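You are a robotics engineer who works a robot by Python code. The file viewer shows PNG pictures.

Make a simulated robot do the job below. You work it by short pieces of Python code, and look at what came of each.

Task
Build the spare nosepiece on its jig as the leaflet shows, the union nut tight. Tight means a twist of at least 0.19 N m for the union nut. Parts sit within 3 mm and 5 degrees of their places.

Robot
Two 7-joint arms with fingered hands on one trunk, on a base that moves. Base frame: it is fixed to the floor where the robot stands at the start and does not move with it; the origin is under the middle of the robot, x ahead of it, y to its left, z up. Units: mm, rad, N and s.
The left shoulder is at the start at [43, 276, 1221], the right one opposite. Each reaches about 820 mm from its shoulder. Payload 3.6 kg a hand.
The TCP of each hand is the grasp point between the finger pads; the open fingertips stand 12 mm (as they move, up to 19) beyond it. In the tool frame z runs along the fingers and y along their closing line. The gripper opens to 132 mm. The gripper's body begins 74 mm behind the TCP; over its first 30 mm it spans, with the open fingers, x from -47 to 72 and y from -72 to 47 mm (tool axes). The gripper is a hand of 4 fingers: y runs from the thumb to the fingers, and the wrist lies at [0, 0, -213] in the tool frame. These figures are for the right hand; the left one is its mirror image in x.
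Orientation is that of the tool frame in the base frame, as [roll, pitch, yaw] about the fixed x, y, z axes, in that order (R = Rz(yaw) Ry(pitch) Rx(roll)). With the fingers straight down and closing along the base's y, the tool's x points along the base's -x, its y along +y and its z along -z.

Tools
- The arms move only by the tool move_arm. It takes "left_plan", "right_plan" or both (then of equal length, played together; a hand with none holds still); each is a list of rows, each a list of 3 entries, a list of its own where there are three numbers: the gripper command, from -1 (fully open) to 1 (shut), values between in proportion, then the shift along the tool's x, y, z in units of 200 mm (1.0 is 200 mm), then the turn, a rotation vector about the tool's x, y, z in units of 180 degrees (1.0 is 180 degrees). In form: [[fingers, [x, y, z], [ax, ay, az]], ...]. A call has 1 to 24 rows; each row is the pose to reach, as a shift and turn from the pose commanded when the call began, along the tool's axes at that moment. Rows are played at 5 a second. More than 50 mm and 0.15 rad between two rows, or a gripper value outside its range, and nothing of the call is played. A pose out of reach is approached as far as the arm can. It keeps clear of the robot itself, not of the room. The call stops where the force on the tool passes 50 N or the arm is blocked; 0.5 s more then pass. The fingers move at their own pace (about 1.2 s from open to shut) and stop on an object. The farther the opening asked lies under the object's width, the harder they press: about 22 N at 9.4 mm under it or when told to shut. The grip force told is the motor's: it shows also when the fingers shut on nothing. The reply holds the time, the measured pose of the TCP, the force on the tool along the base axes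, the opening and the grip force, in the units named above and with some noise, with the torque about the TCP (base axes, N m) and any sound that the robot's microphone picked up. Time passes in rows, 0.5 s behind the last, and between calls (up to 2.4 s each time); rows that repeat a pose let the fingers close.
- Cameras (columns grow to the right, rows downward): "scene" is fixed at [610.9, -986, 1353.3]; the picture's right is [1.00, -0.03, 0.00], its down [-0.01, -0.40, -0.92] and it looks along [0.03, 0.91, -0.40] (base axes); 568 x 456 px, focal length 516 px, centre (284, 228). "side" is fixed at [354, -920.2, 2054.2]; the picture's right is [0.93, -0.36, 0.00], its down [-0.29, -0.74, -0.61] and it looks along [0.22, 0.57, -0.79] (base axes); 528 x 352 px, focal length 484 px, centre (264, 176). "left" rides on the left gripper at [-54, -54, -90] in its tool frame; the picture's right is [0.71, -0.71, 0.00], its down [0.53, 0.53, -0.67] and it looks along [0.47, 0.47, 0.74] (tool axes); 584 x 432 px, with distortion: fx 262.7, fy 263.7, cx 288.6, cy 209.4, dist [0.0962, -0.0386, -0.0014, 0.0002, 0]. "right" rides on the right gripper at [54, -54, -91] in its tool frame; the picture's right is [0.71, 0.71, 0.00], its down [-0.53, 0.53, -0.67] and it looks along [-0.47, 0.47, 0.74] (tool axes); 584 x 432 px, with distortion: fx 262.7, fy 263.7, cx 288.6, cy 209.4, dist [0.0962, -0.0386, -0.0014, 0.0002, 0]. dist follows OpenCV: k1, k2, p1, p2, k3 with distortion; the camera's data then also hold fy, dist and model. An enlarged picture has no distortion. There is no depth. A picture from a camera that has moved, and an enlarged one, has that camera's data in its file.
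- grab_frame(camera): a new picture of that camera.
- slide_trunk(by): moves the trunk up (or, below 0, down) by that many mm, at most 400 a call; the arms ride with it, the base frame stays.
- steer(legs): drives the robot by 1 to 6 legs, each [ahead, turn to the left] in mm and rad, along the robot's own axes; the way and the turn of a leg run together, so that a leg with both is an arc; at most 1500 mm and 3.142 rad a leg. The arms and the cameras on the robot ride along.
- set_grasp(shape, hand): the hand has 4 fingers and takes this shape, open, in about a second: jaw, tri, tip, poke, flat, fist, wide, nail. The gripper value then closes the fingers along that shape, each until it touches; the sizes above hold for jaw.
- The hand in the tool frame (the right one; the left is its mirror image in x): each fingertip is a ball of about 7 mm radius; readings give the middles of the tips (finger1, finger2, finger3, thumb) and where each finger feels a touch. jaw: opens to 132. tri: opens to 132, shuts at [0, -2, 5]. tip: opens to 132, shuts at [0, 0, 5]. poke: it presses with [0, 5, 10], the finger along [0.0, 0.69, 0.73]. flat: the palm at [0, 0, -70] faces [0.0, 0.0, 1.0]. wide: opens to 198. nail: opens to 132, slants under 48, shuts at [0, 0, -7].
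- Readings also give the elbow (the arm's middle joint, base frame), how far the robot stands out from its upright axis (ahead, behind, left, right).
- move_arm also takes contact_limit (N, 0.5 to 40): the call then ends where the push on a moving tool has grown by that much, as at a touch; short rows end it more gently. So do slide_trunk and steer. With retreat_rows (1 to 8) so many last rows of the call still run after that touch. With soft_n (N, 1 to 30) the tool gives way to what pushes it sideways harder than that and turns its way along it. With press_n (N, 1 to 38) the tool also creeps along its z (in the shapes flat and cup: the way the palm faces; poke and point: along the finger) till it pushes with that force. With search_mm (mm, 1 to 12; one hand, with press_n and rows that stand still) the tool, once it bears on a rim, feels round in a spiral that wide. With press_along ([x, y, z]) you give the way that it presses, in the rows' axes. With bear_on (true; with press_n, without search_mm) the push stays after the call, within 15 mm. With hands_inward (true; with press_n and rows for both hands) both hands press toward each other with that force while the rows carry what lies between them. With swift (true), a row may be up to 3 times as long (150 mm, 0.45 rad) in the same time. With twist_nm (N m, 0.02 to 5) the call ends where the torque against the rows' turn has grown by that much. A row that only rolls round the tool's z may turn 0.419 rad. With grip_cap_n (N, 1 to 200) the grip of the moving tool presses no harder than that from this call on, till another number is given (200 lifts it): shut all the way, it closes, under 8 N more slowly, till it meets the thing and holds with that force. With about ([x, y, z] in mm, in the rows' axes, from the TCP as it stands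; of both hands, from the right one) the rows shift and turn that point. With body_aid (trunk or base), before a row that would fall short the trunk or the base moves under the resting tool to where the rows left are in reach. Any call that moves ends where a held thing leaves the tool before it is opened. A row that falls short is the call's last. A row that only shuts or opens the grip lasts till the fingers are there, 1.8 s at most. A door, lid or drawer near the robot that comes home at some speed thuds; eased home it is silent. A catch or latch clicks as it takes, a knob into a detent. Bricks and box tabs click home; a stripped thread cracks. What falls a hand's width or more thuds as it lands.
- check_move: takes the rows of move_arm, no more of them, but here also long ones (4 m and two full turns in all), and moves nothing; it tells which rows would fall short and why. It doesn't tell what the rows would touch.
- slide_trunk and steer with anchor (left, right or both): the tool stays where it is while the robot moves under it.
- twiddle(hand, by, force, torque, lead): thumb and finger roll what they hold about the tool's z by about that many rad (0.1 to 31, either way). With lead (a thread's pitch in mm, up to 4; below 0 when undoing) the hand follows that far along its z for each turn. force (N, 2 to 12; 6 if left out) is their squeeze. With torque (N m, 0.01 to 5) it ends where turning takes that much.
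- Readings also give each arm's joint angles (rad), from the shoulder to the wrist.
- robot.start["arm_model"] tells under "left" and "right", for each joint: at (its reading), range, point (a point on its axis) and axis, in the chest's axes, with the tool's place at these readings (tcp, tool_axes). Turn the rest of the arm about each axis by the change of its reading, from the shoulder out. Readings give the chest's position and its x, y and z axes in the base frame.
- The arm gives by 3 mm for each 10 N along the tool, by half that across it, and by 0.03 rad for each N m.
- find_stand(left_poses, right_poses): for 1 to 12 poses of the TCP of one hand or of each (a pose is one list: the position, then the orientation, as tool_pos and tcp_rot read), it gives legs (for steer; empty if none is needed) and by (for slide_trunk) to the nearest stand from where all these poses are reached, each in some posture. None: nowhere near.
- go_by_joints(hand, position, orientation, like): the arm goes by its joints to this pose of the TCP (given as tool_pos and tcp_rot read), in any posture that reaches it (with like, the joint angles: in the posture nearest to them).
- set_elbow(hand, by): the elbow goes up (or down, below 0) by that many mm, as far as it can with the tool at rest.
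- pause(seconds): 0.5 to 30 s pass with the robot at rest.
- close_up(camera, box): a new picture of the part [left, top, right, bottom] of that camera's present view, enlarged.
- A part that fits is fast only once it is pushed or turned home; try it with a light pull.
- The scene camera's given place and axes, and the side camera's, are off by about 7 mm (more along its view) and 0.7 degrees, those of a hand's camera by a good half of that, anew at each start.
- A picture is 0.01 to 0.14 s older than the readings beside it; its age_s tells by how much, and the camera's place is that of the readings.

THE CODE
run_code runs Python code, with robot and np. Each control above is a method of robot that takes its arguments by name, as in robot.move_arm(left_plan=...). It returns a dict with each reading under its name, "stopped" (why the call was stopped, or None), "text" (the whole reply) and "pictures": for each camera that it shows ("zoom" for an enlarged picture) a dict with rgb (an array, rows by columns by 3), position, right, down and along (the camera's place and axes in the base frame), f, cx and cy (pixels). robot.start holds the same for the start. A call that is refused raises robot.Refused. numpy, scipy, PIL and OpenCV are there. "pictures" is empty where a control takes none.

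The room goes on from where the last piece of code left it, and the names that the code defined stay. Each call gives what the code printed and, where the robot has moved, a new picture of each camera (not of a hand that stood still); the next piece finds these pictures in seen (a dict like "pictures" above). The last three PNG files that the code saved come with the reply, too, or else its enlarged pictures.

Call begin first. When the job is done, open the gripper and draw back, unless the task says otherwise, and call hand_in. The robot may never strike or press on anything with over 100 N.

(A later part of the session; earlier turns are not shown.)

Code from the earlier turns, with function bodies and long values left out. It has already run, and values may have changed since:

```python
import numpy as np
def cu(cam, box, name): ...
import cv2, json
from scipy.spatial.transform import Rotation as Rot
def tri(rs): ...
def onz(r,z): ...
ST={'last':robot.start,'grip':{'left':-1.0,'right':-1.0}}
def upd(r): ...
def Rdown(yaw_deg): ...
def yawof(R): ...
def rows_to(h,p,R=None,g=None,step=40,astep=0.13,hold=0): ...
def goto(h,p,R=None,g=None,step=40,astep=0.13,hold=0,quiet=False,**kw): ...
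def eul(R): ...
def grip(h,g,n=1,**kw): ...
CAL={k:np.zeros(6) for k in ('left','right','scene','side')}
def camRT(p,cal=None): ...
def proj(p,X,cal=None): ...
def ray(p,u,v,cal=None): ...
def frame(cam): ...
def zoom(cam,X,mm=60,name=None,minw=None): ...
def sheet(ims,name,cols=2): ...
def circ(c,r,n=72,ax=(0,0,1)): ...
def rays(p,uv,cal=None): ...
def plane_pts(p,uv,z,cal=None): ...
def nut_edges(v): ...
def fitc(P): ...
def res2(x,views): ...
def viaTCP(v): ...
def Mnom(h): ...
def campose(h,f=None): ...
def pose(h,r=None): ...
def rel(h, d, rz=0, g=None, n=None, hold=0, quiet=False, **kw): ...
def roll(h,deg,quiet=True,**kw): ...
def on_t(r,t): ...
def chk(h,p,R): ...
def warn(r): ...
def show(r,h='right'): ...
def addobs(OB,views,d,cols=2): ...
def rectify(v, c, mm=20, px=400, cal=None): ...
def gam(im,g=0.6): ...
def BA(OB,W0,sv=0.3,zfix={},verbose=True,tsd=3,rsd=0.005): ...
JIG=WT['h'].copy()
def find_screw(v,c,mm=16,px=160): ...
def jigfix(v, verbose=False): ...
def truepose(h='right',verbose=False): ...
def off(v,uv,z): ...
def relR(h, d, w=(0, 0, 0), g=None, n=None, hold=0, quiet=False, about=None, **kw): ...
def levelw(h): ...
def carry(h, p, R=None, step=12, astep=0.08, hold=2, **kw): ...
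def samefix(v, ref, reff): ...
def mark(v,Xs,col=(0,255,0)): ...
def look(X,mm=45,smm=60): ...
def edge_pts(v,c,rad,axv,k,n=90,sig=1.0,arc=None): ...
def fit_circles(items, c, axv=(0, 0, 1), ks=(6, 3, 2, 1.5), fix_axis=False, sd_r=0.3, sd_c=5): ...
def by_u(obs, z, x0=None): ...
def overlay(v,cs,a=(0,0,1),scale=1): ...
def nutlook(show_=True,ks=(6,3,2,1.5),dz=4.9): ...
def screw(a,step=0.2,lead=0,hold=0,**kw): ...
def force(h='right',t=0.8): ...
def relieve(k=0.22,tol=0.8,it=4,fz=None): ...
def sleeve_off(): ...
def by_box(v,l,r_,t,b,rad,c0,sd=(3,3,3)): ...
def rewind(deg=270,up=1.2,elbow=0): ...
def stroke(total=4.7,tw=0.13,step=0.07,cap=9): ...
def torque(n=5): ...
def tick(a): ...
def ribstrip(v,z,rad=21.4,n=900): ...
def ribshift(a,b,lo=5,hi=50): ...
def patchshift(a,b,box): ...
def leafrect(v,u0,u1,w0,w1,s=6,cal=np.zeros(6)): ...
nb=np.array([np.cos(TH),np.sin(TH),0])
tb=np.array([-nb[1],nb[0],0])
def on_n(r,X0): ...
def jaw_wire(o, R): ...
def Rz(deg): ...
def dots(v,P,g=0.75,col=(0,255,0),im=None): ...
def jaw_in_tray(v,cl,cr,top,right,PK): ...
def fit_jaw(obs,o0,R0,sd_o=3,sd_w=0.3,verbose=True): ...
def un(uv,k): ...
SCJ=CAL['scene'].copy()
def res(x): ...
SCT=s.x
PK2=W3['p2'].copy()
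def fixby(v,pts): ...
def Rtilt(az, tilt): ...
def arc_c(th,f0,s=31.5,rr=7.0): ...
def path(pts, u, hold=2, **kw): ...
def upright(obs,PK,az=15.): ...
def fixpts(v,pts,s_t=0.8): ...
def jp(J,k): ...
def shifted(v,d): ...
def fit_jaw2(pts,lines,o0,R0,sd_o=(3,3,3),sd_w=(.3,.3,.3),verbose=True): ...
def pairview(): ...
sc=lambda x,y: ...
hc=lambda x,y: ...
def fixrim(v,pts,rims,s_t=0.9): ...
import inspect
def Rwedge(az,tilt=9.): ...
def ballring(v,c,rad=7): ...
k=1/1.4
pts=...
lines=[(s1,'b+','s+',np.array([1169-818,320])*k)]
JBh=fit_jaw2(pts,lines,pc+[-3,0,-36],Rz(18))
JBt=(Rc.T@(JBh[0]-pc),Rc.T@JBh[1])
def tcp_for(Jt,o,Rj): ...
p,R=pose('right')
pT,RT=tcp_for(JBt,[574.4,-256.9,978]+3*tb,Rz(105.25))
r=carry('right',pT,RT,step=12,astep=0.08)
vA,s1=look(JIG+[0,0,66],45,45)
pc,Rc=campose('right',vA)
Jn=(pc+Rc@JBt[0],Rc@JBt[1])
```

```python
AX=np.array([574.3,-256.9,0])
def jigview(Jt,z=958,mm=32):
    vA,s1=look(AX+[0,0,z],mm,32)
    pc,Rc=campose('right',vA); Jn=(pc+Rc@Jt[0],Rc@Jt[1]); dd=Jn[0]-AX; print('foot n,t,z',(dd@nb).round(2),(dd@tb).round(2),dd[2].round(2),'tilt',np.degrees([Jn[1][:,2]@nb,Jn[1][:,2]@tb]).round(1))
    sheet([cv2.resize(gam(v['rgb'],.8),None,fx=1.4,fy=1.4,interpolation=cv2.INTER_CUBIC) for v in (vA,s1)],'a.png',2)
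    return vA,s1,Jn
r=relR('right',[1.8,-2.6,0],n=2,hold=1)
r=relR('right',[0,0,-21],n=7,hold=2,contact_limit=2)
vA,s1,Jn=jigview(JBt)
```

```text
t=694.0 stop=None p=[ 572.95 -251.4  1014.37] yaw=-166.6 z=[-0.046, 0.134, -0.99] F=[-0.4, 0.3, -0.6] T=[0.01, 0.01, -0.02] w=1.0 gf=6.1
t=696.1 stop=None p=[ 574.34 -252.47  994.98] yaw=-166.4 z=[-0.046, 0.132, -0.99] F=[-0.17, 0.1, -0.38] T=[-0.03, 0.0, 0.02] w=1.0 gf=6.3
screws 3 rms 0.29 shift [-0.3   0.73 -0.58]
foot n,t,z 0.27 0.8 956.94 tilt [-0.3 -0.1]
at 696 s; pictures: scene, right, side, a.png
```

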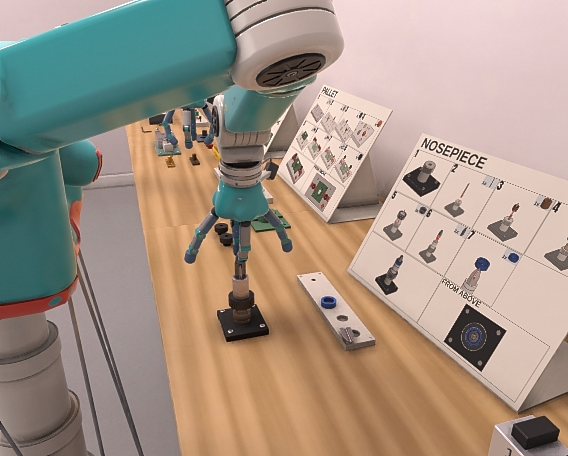

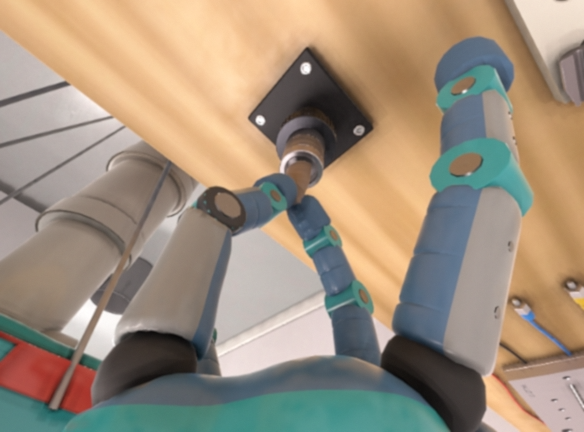

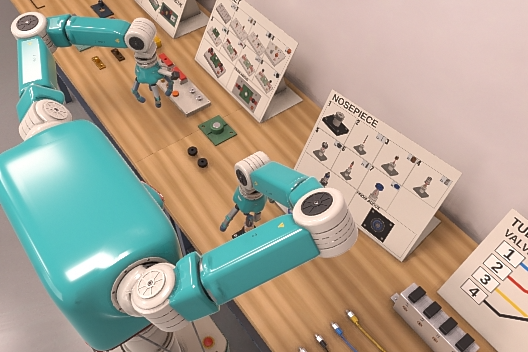

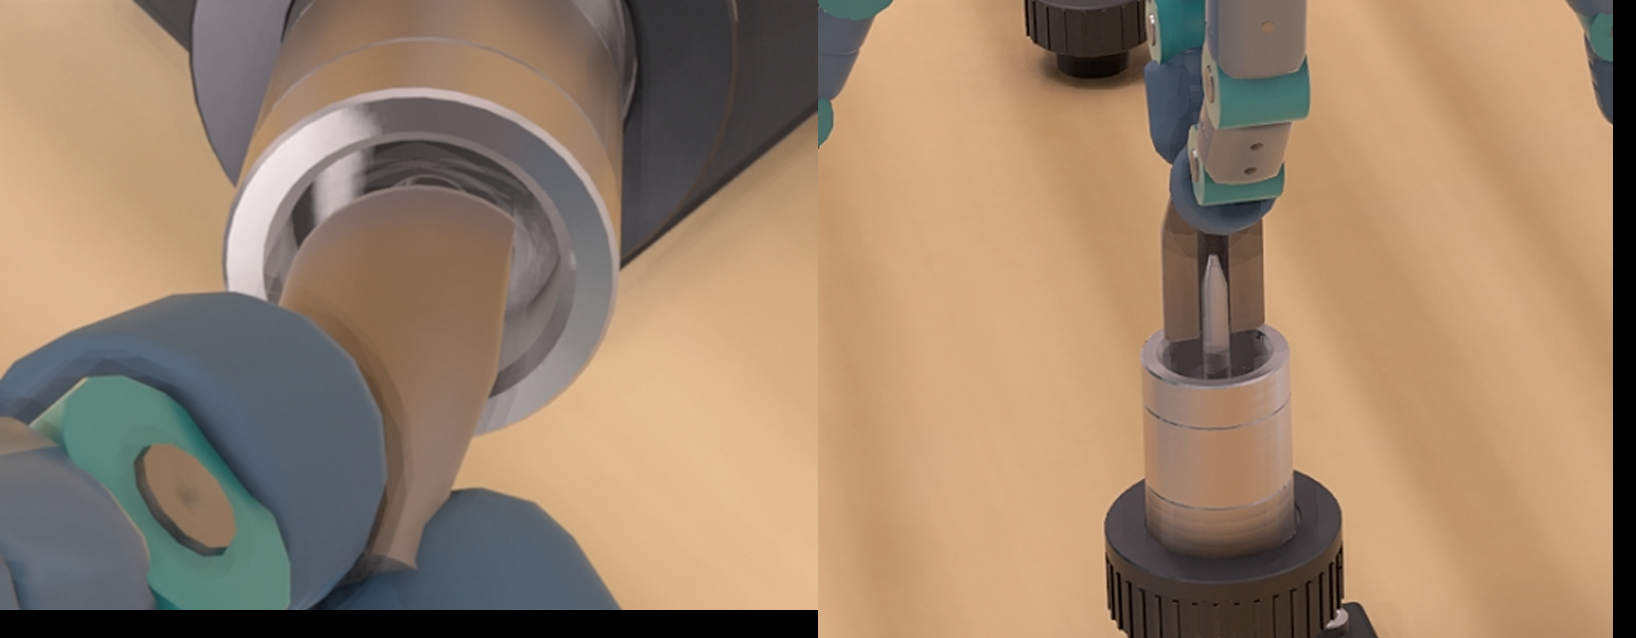

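```python
r=relR('right',-0.7*tb+0.1*nb,n=1,hold=1)
r=relR('right',[0,0,-5],n=5,hold=2,contact_limit=1.5); print(r.get('right_touch'))
vA,s1,Jn=jigview(JBt)
```

```text
t=696.6 stop=None p=[ 574.43 -252.54  995.17] yaw=-166.4 z=[-0.046, 0.132, -0.99] F=[0.0, -0.6, -0.4] T=[-0.01, 0.0, 0.02] w=1.0 gf=5.6
t=698.3 stop=None p=[ 575.13 -251.61  988.7 ] yaw=-166.4 z=[-0.046, 0.133, -0.99] F=[0.11, -0.14, 0.01] T=[0.01, -0.01, 0.0] w=1.0 gf=5.8
[None, [0.1, 4.3, 4.8], None, [0.1, 0.4, 5.8]]
screws 3 rms 0.22 shift [-0.99  0.16  0.14]
foot n,t,z 0.42 1.05 951.4 tilt [-0.3 -0.1]
at 698 s; pictures: scene, right, side, a.png
```

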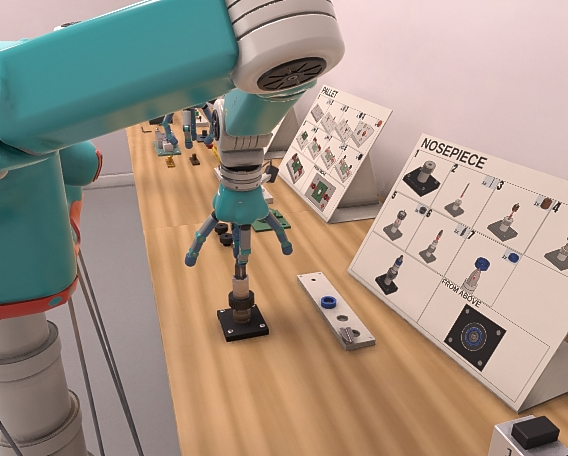

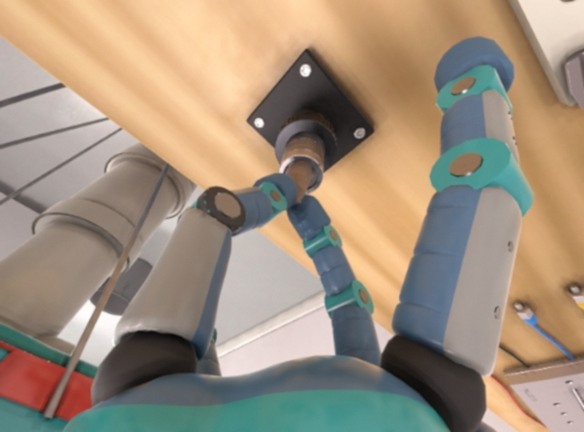

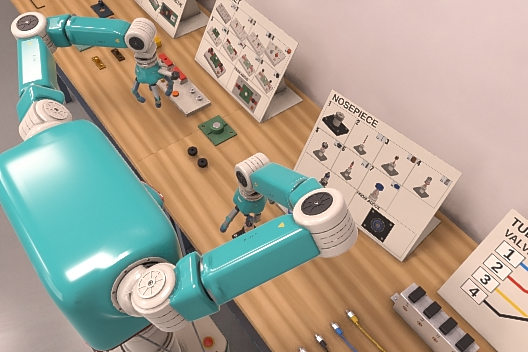

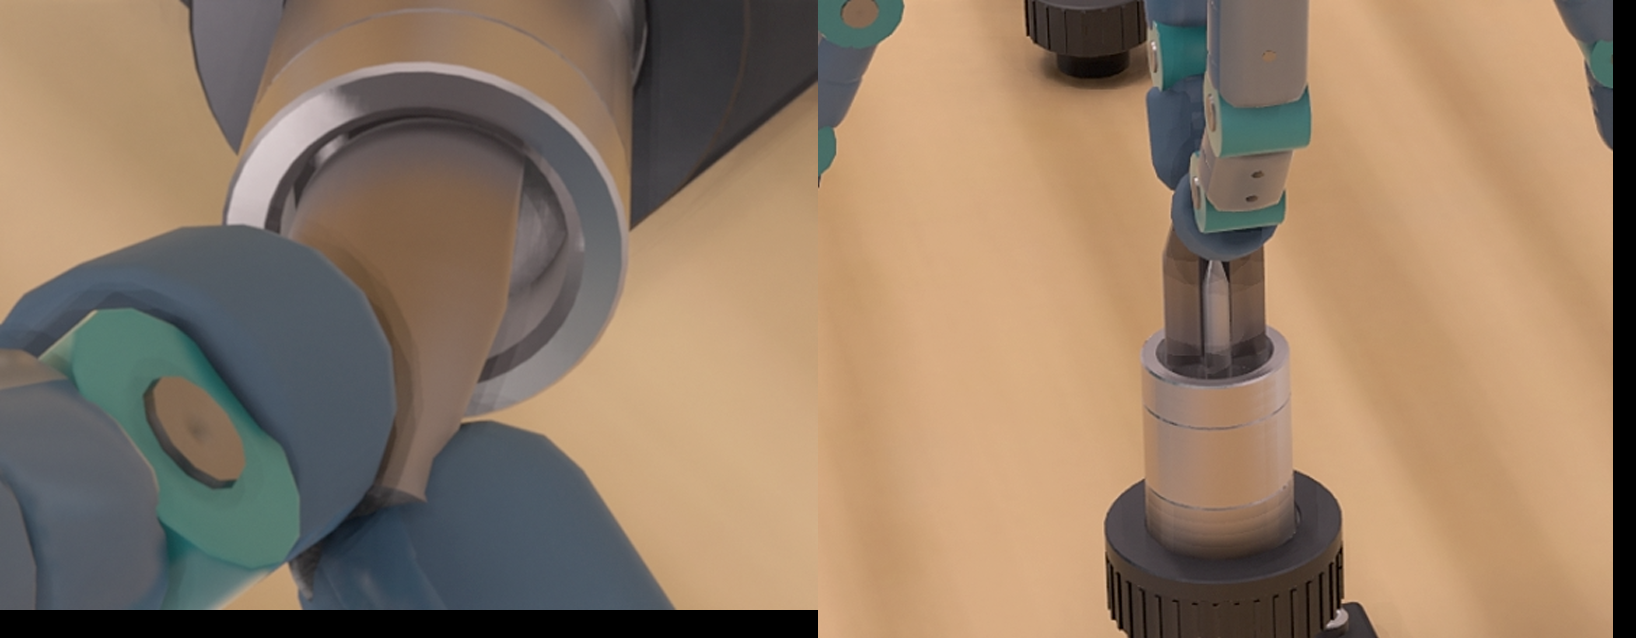

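```python
r=relR('right',np.array([0,0,-3.5])-0.3*tb,n=5,hold=2,contact_limit=1.5); print(r.get('right_touch'))
vA,s1,Jn=jigview(JBt)
```

```text
t=699.9 stop=None p=[ 574.04 -253.12  986.99] yaw=-166.4 z=[-0.047, 0.134, -0.99] F=[0.04, -0.55, -0.11] T=[0.02, 0.01, 0.02] w=1.0 gf=5.6
[None, [0.9, 3.9, 4.6], None, [-0.2, -0.5, 6.7]]
screws 3 rms 0.3 shift [ 0.46  0.81 -0.47]
foot n,t,z 0.62 0.19 949.03 tilt [-0.3 -0.2]
at 700 s; pictures: scene, side, a.png
```

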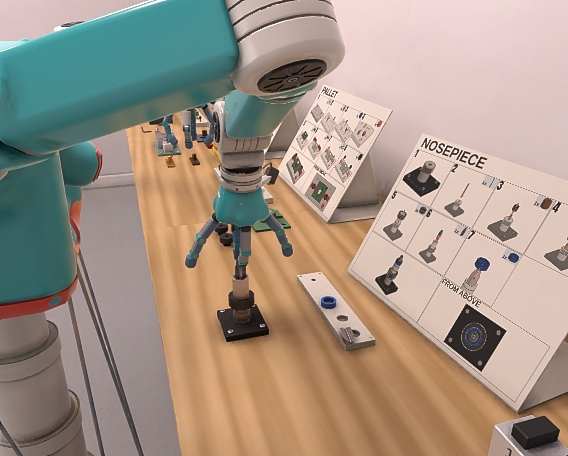

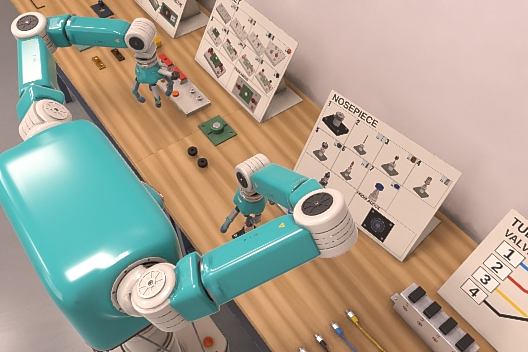

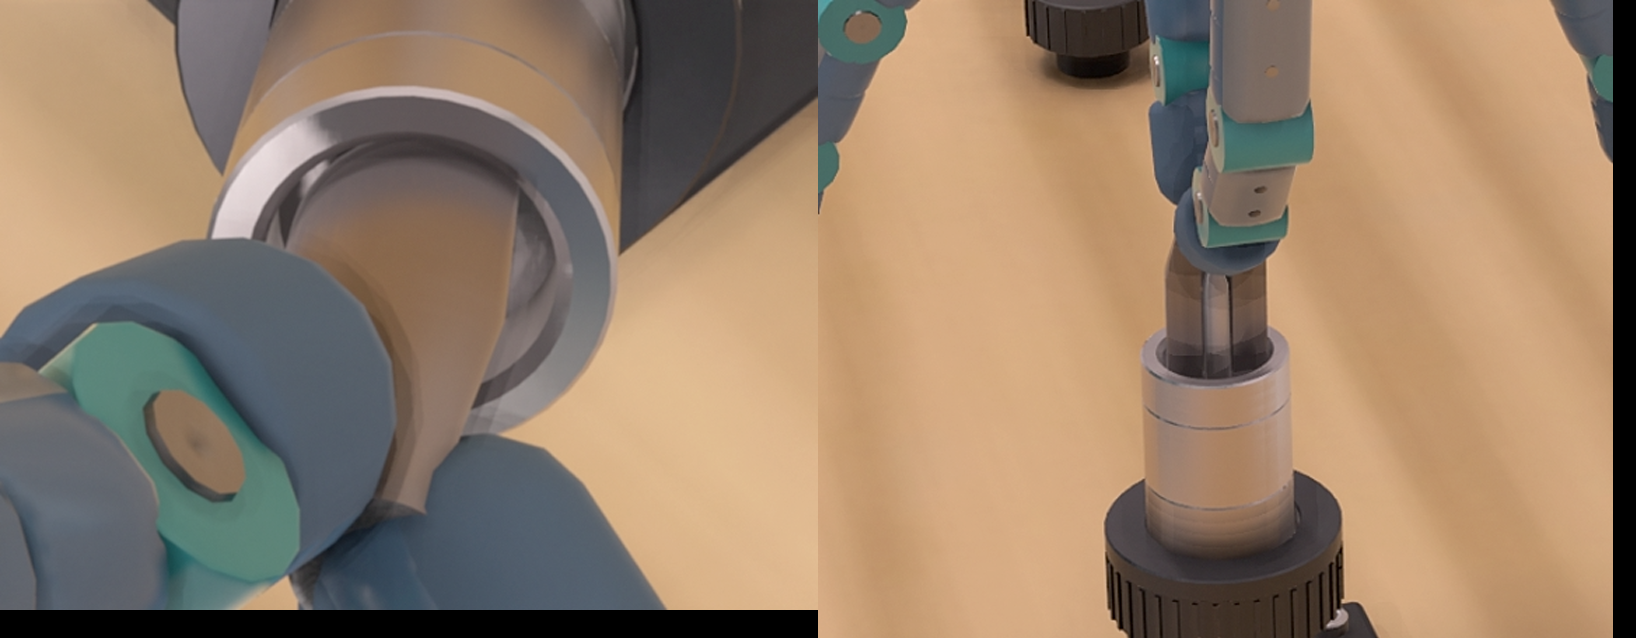

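```python
for i in range(3):
    r=relR('right',np.array([0,0,-1.2]),n=2,hold=3,contact_limit=1.5); print(r.get('right_touch'))
    if r['stopped'] or r['right_mean force'][2]>0.8: break
vA,s1,Jn=jigview(JBt)
```

```text
t=701.1 stop=None p=[ 572.92 -253.44  984.52] yaw=-166.4 z=[-0.046, 0.133, -0.99] F=[0.26, -0.06, -0.38] T=[-0.01, 0.01, -0.02] w=1.0 gf=5.7
[None, [0.7, 4.8, 4.3], None, [0.0, -0.4, 5.8]]
t=702.3 stop=None p=[ 573.68 -253.01  984.07] yaw=-166.5 z=[-0.046, 0.134, -0.99] F=[-0.35, -0.13, 0.69] T=[-0.02, 0.03, 0.01] w=1.1 gf=5.8
[None, [-0.3, 3.7, 5.7], None, [0.2, -1.7, 5.9]]
t=703.5 stop=stopped in row 3 (right hand): the force on the tool changed by as much as was asked; the commanded pose now lies on the row's line, as far along as the tool got p=[ 573.76 -252.54  983.69] yaw=-166.5 z=[-0.047, 0.135, -0.99] F=[0.0, 0.0, 0.6] T=[0.01, 0.0, -0.02] w=1.3 gf=6.7
[None, [0.2, 4.1, 5.2], None, [0.0, -1.8, 6.7]]
screws 3 rms 0.3 shift [ 0.28  0.41 -0.74]
foot n,t,z 0.18 0.48 945.46 tilt [-0.3 -0.2]
at 703 s; pictures: scene, right, side, a.png
```

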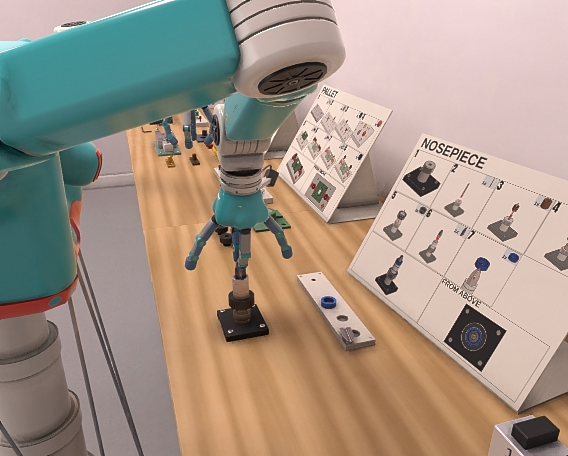

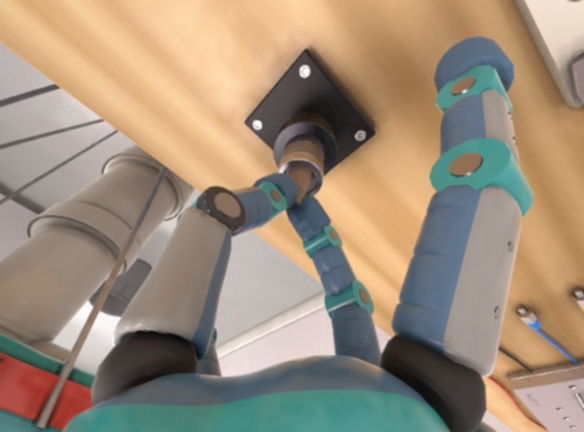

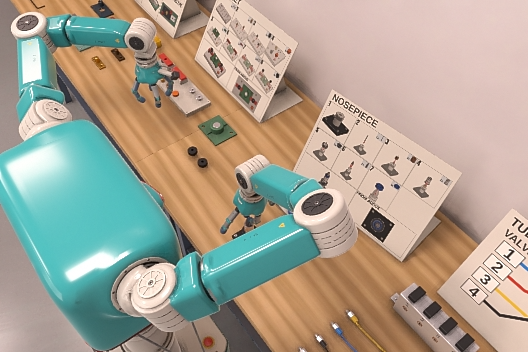

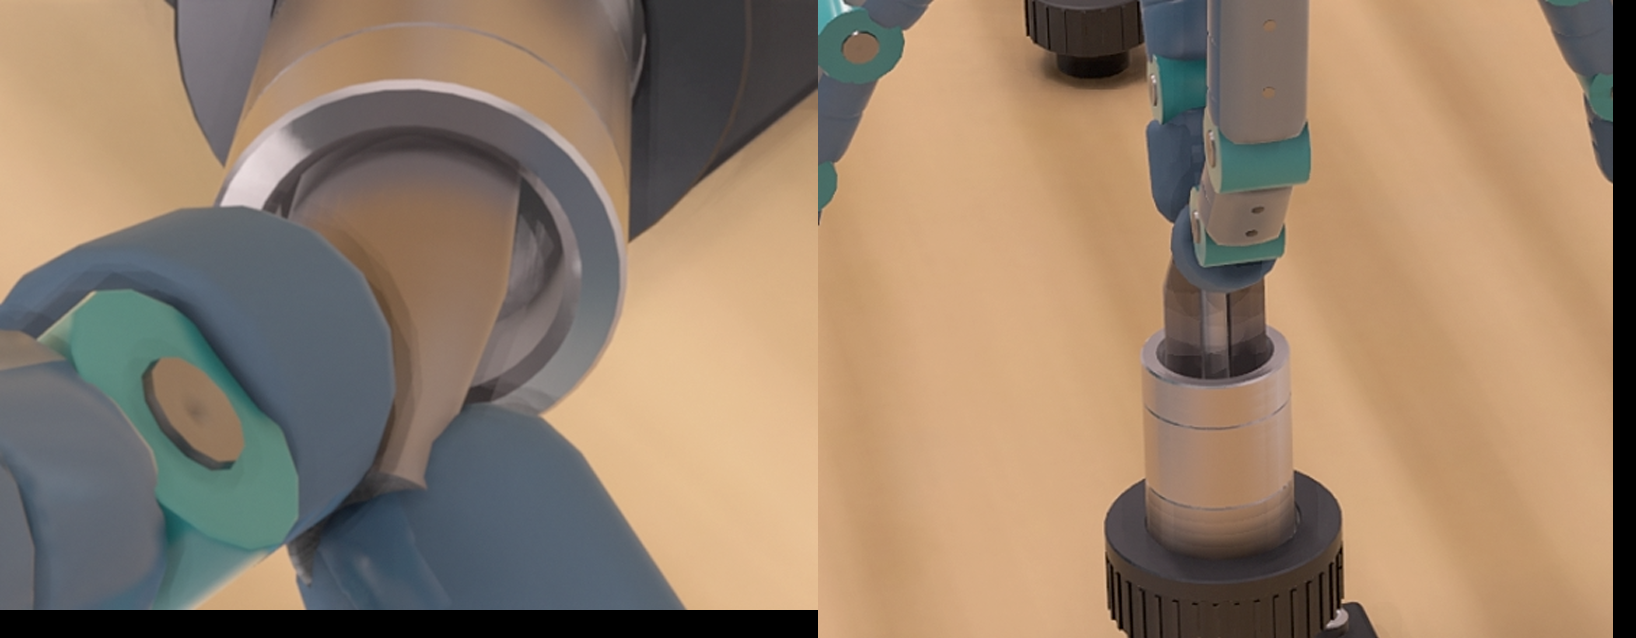

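```python
r=robot.move_arm(right_plan=[[g,[0,0,0],[0,0,0]] for g in (0.95,0.9,0.85,0.8,0.72,0.72)]); upd(r); ST['grip']['right']=0.72; show(r,'right')
r=relR('right',[0,0,22],n=5,hold=2)
vA,s1,Jn=jigview(JBt,962)
```

```text
t=706.0 stop=None p=[ 573.85 -252.44  983.29] yaw=-166.5 z=[-0.047, 0.135, -0.99] F=[0.07, -0.03, 0.41] T=[-0.01, -0.01, 0.01] w=17.8 gf=0.1
t=707.5 stop=None p=[ 574.4  -253.53 1004.47] yaw=-166.5 z=[-0.045, 0.133, -0.99] F=[-0.02, 0.5, -0.16] T=[0.0, 0.0, 0.0] w=17.8 gf=0.0
screws 3 rms 0.17 shift [-0.05  0.87 -0.39]
foot n,t,z 0.37 -0.13 966.59 tilt [-0.4 -0.2]
at 708 s; pictures: scene, right, side, a.png
```

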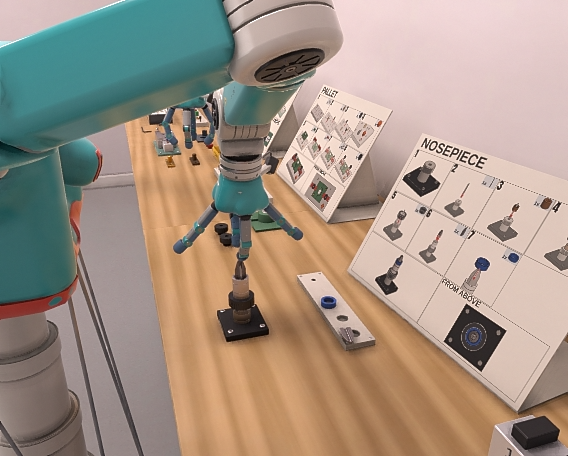

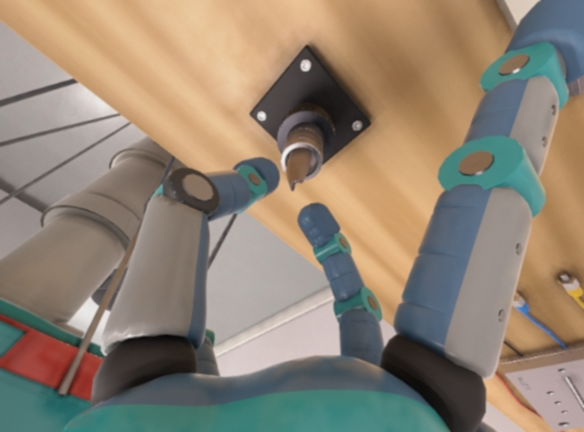

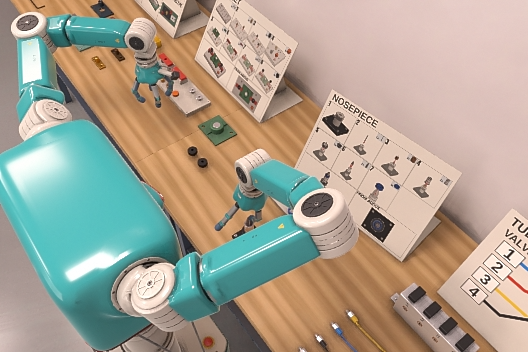

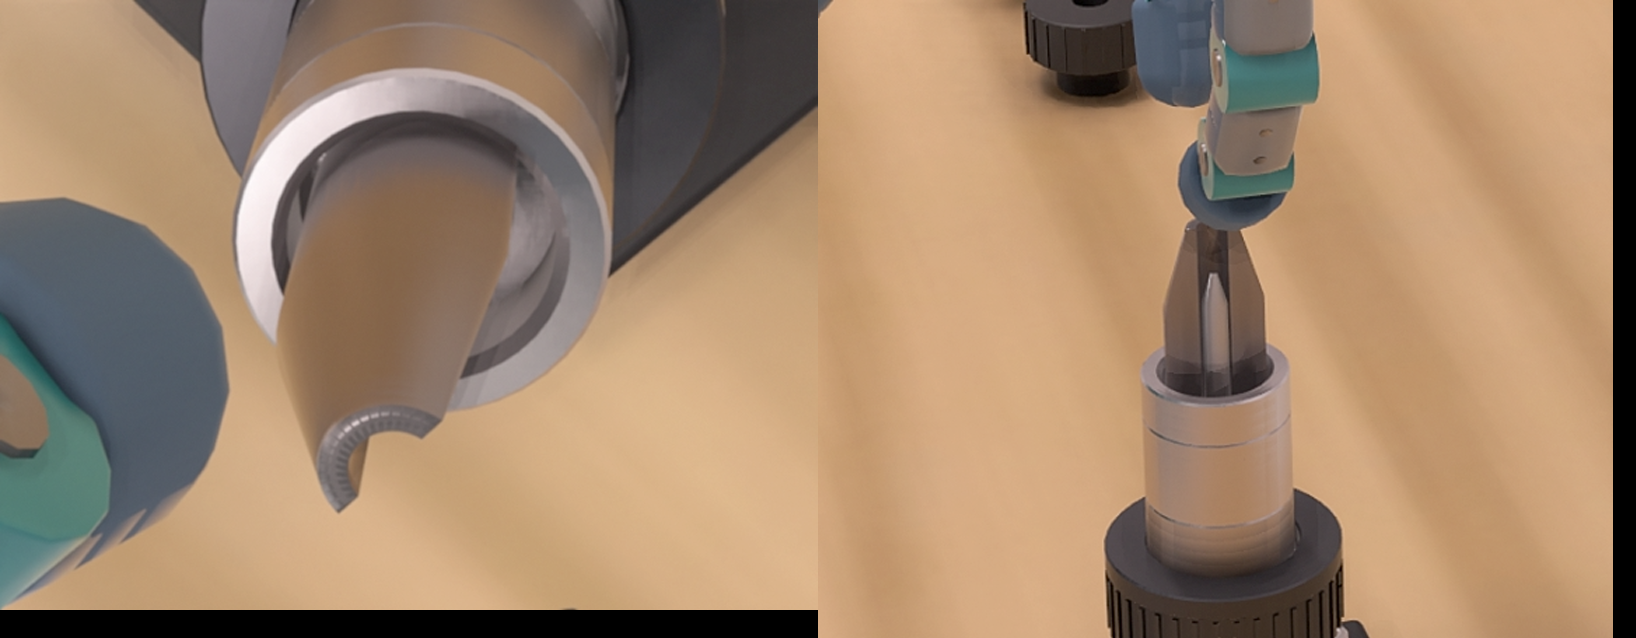

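```python
a,ea=tri([ray(vA,339*k,513*k),ray(s1,(1186-818)*k,229*k)]); print(a,ea)
for z in (979.5,980.5,981.5):
    a=off(vA,(339*k,513*k),z)[1]; b=off(vA,(443*k,419*k),z)[1]; m=(a+b)/2-AX
    print(z,(m@nb).round(2),(m@tb).round(2),np.linalg.norm(a-b).round(2),(np.degrees(np.arctan2(*(a-b)[1::-1]))-90)%360)
r=relR('right',[0,0,25],n=2)
CAL['scene']=SCT
r=carry('right',[690,-300,1000],Rdown(150),step=25,astep=0.12)
r=carry('right',[735,-320,935],Rdown(105),step=25,astep=0.12); print(r['right_elbow'])
X=np.array([738,-313,878])
vA=zoom('right',X,36); s1=zoom('scene',X,32)
sheet([cv2.resize(gam(v['rgb'],.8),None,fx=1.4,fy=1.4,interpolation=cv2.INTER_CUBIC) for v in (vA,s1)],'a.png',2)
```

```text
[ 569.59 -258.55  980.7 ] [0.13570209716781279, 0.1357020971679356]
979.5 -0.78 -0.61 9.41 107.90011514876883
980.5 -0.29 -0.24 9.33 107.90011514876886
981.5 0.21 0.13 9.26 107.90011514876872
t=708.3 stop=None p=[ 573.32 -252.63 1030.25] yaw=-166.5 z=[-0.047, 0.135, -0.99] F=[0.0, -0.3, 0.3] T=[-0.01, 0.03, 0.03] w=17.8 gf=0.1
t=711.1 stop=None p=[ 691.74 -300.49 1000.17] yaw=150.0 z=[0.003, -0.003, -1.0] F=[0.05, 0.15, 0.02] T=[0.03, 0.02, 0.0] w=17.8 gf=0.1
t=713.6 stop=None p=[ 735.17 -320.    934.  ] yaw=104.9 z=[-0.001, 0.003, -1.0] F=[0.07, 0.06, 0.22] T=[0.02, -0.01, -0.03] w=17.8 gf=0.0
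[631.9, -539.8, 1309.6]
at 714 s; pictures: scene, right, side, a.png
```

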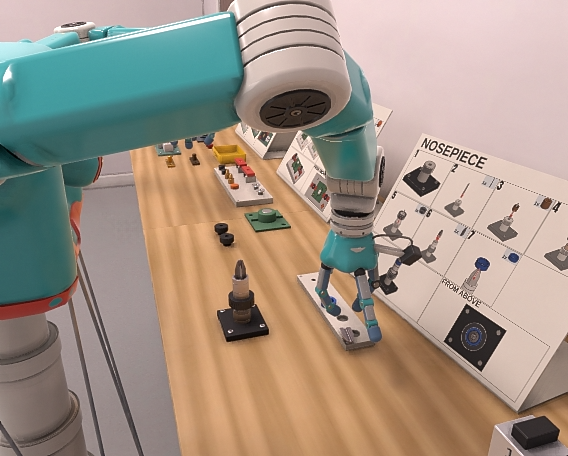

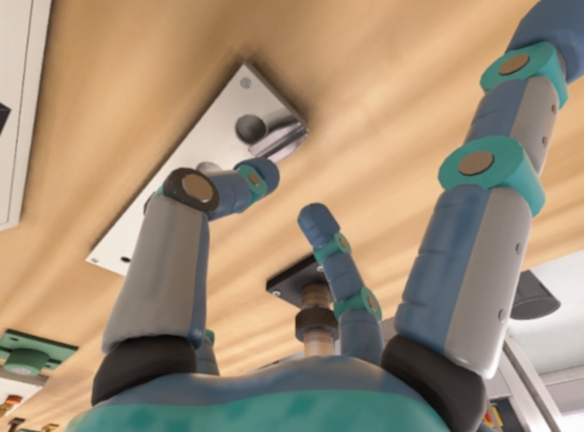

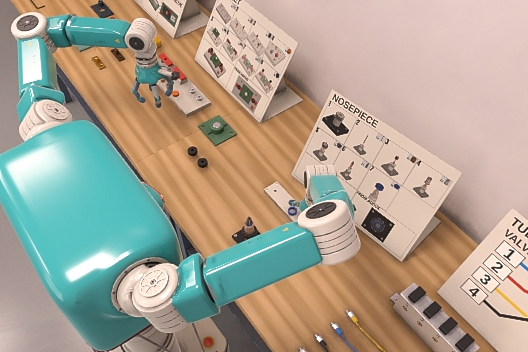

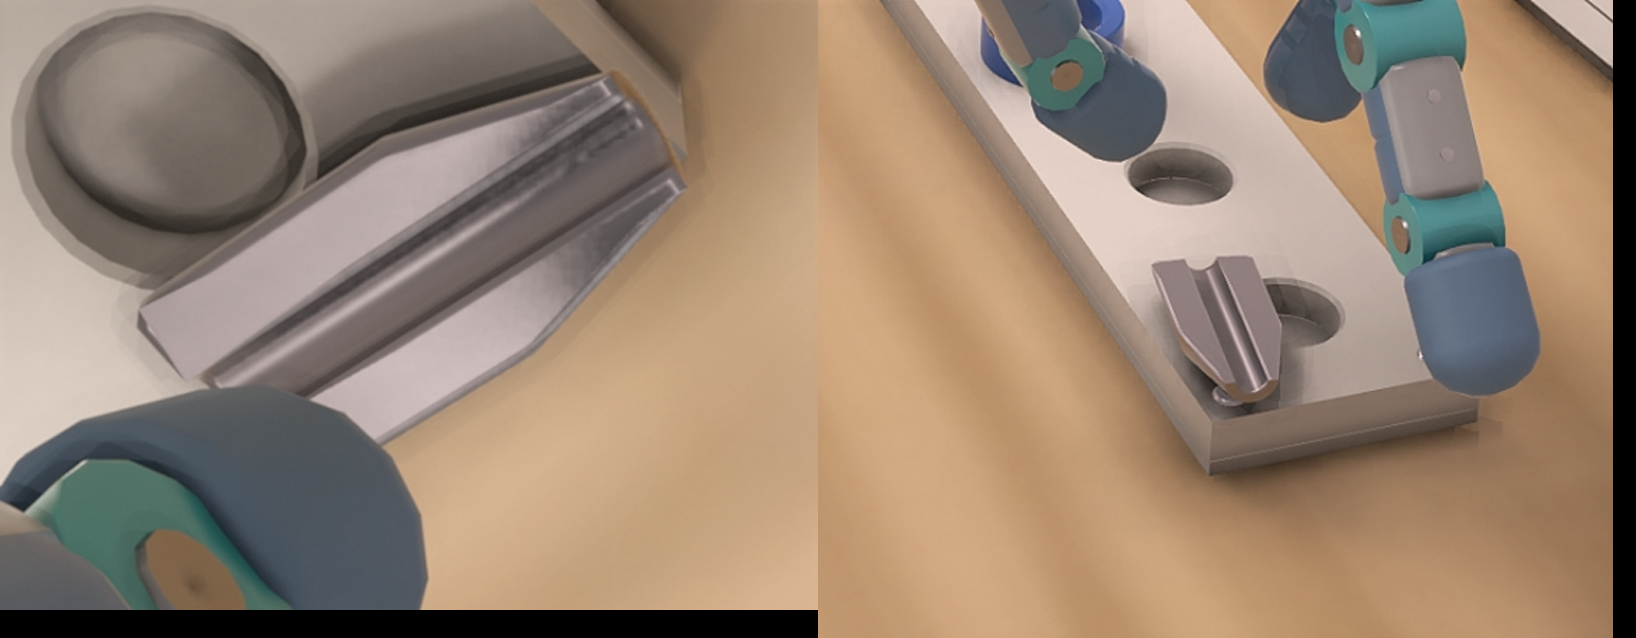

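```python
vAf=fixrim(vA,[],[(PK2*[1,1,0]+[0,0,871.4],10.2,(12*k,318*k,None,288*k))])
def Rlie(az):
    c2=np.array([np.cos(np.radians(az)),np.sin(np.radians(az)),0]); c0=np.array([0,0,-1.]); return np.c_[c0,np.cross(c2,c0),c2]
pts=[(vAf,'b+',np.array([138,310])*k),(vAf,'s+',np.array([381,141])*k),(vAf,'t+',np.array([611,71])*k),(vAf,'t-',np.array([686,187])*k),(vAf,'s-',np.array([538,349])*k),
     (s1,'b-',np.array([1151-818,264])*k),(s1,'b+',np.array([1254-818,257])*k),(s1,'s+',np.array([1281-818,320])*k),(s1,'t+',np.array([1278-818,379])*k),(s1,'t-',np.array([1227-818,383])*k)]
JA=fit_jaw2(pts,[],np.array([736,-297,880.4]),Rlie(277),sd_o=(5,5,2)); print(JA[1].round(3), np.degrees(np.arctan2(JA[1][1,2],JA[1][0,2]))%360)
sheet([cv2.resize(dots(v,jaw_wire(*JA)),None,fx=1.4,fy=1.4) for v in (vAf,s1)],'a.png',2)
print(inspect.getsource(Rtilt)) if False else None
```

```text
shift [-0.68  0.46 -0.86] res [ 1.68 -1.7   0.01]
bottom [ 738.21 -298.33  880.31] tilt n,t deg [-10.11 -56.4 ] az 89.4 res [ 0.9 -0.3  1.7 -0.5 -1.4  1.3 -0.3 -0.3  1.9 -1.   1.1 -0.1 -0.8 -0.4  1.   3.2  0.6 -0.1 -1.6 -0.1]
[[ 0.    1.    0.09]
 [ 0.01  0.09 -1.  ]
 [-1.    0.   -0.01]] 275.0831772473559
at 714 s; pictures: a.png
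```

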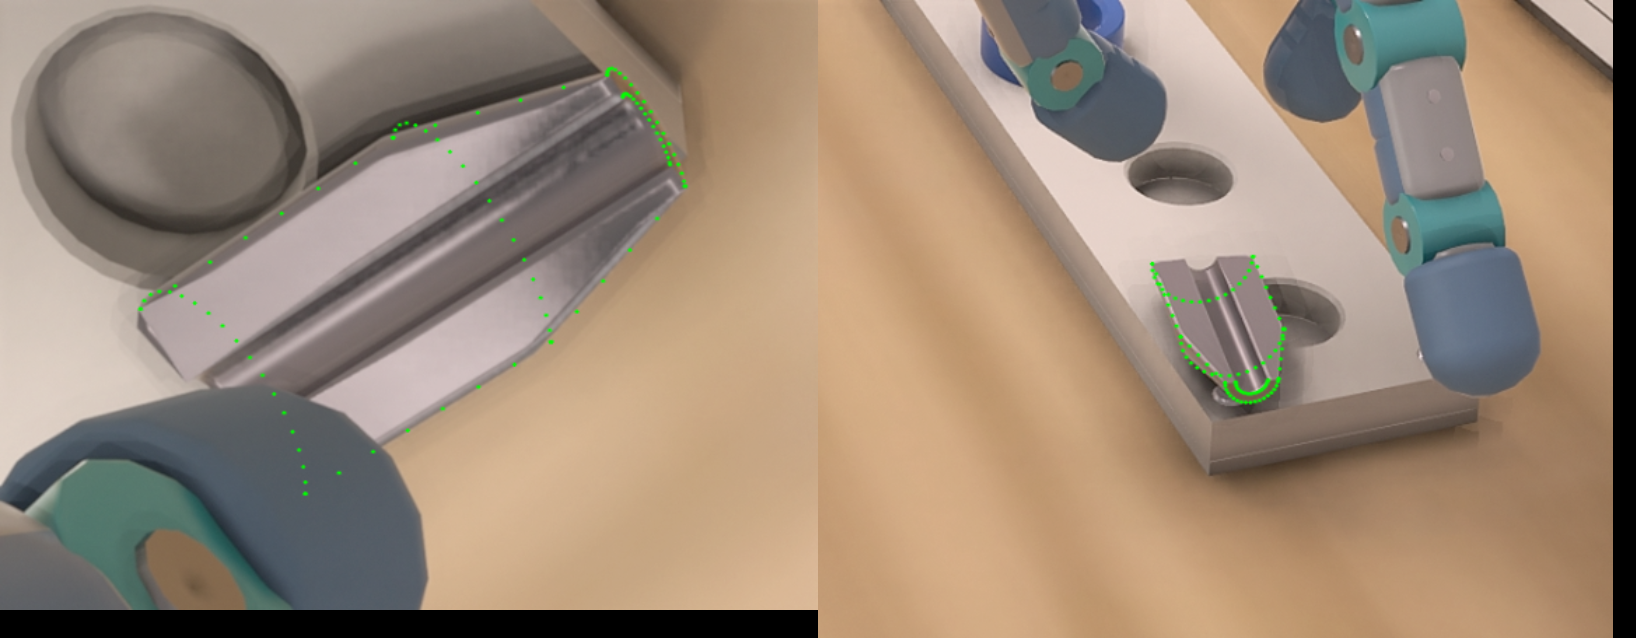

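```python
for g in (0.5,0.6,0.7,0.76,0.82,0.9):
    r=grip('right',g,3); print(g,r['right_grip_width'],r['right_fingertips'])
r=grip('right',0.6,3)
s2=zoom('scene',[727,-215,878],30); s3=zoom('side',[727,-215,878],30)
sheet([cv2.resize(gam(v['rgb'],.8),None,fx=1.4,fy=1.4,interpolation=cv2.INTER_CUBIC) for v in (s2,s3)],'a.png',2)
```

```text
0.5 32.5 [[92.5, -0.8, -7.1], [-0.8, 22.5, 5.1], [-91.2, 0.1, -6.3], [0.4, -23.3, 5.6]]
0.6 26.2 [[90.1, -0.2, -4.0], [0.4, 20.0, 4.4], [-95.1, 0.0, -8.3], [0.0, -19.4, 4.5]]
0.7 19.2 [[95.6, 0.6, -8.7], [0.1, 15.9, 5.1], [-92.1, -0.4, -5.2], [0.3, -16.7, 5.1]]
0.76 15.5 [[95.2, 0.0, -7.7], [-0.1, 14.9, 5.0], [-95.0, -0.6, -8.0], [-0.1, -14.9, 5.4]]
0.82 11.0 [[95.1, -0.1, -7.2], [-1.0, 12.1, 4.6], [-91.9, 0.0, -6.0], [-0.1, -12.5, 4.7]]
0.9 7.1 [[95.1, -0.1, -7.2], [-0.5, 4.3, 3.1], [-94.8, 0.6, -7.8], [0.0, -7.7, 3.5]]
at 722 s; pictures: scene, right, side, a.png
```

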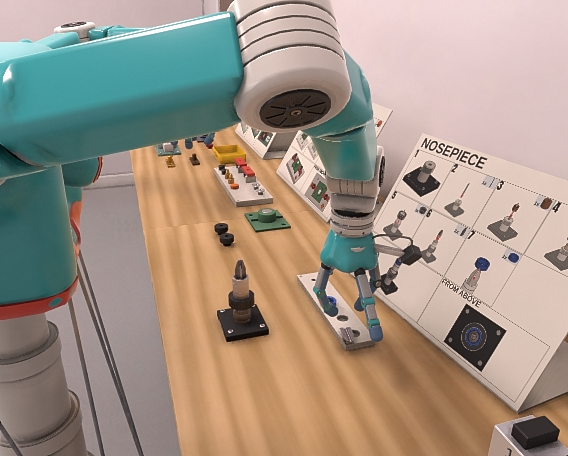

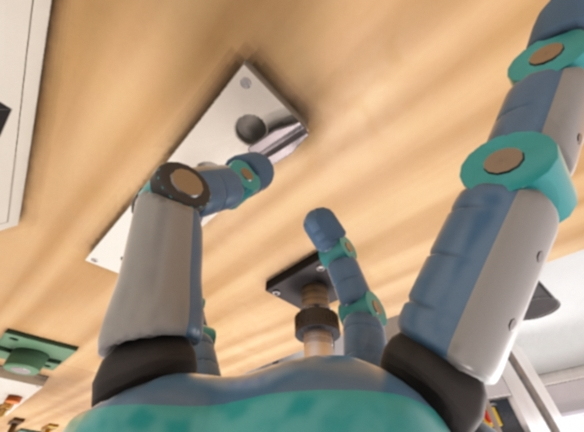

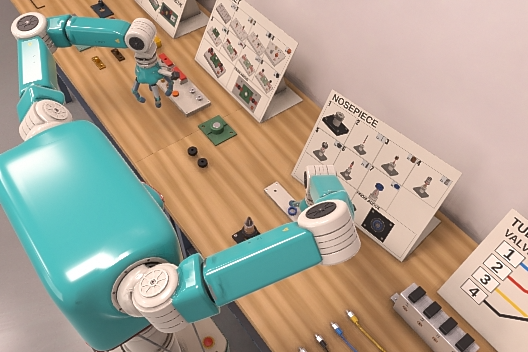

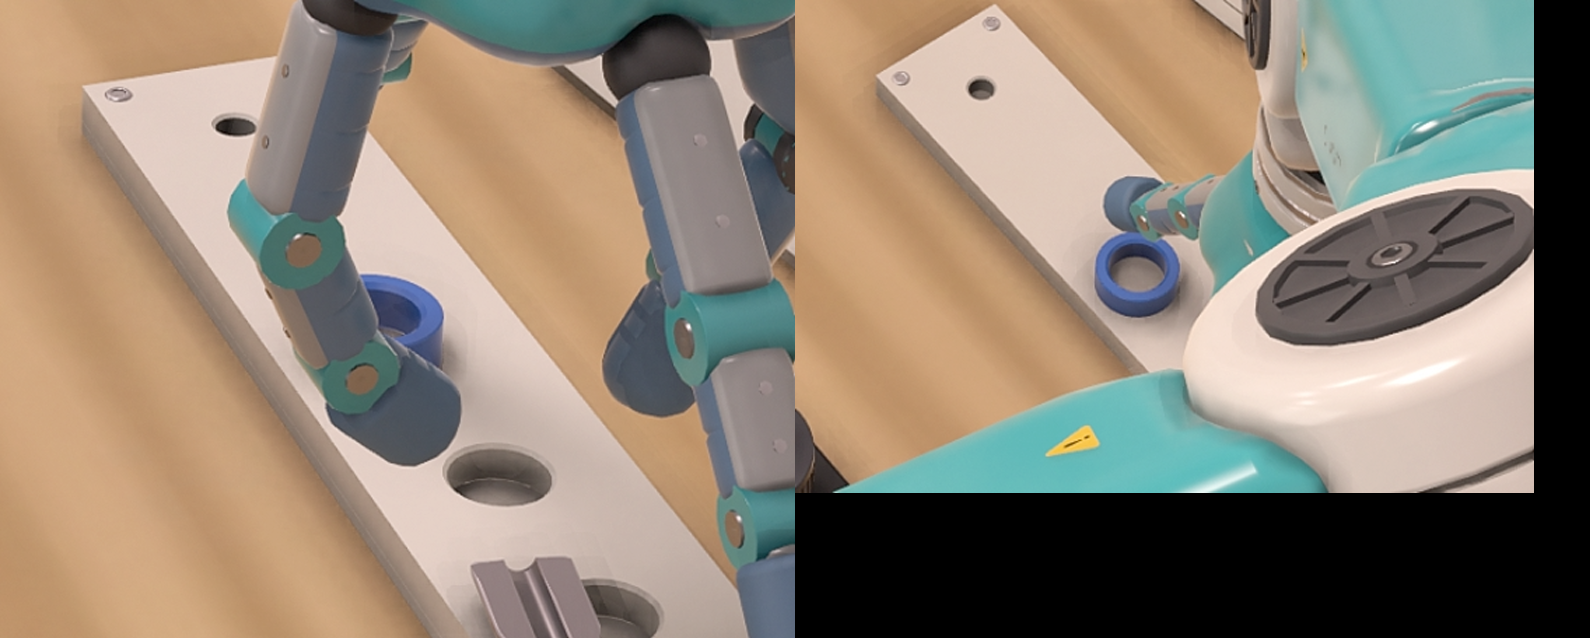

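```python
dA=JA[1][:,2]*[1,1,0]; dA/=np.linalg.norm(dA); wA=np.cross([0,0,1],dA)   # wA ~ +x
azA=np.degrees(np.arctan2(dA[1],dA[0]))%360
def Rer(tau):  # tau>0: wrist toward the jaw's tip side
    return Rot.from_rotvec(wA*np.radians(tau)).as_matrix()@Rdown(azA-180)
R6=Rer(8); print(wA,R6.round(2))
mid=JA[0]*[1,1,0]+27.5*dA+[0,0,879.6]
tcpA=mid-5*R6[:,2]
r=grip('right',0.62,2)
r=carry('right',tcpA+[0,0,12],R6,step=15)
X=mid-5*dA
vA=zoom('right',X,36); s1=zoom('scene',X+[0,0,5],32)
p,R=pose('right'); tips=np.array(r['right_fingertips'])@R.T+p; print(tips,tcpA)
sheet([cv2.resize(dots(v,np.vstack([jaw_wire(*JA)[76:],ballring(v,tips[1]),ballring(v,tips[3])])),None,fx=1.4,fy=1.4) for v in (vA,s1)],'a.png',2)
```

```text
[ 1.    0.09 -0.  ] [[ 0.09 -1.   -0.01]
 [-0.99 -0.09  0.14]
 [-0.14  0.   -0.99]]
t=724.6 stop=None p=[ 740.66 -325.76  896.03] yaw=95.0 z=[-0.018, 0.135, -0.991] F=[-0.1, -0.42, 0.27] T=[-0.04, -0.02, 0.01] w=25.5 gf=0.1
[[ 748.84 -420.97  892.17]
 [ 721.64 -326.8   890.99]
 [ 733.25 -234.91  915.13]
 [ 761.13 -323.75  891.38]] [ 740.71 -326.41  884.55]
at 725 s; pictures: scene, right, side, a.png
```

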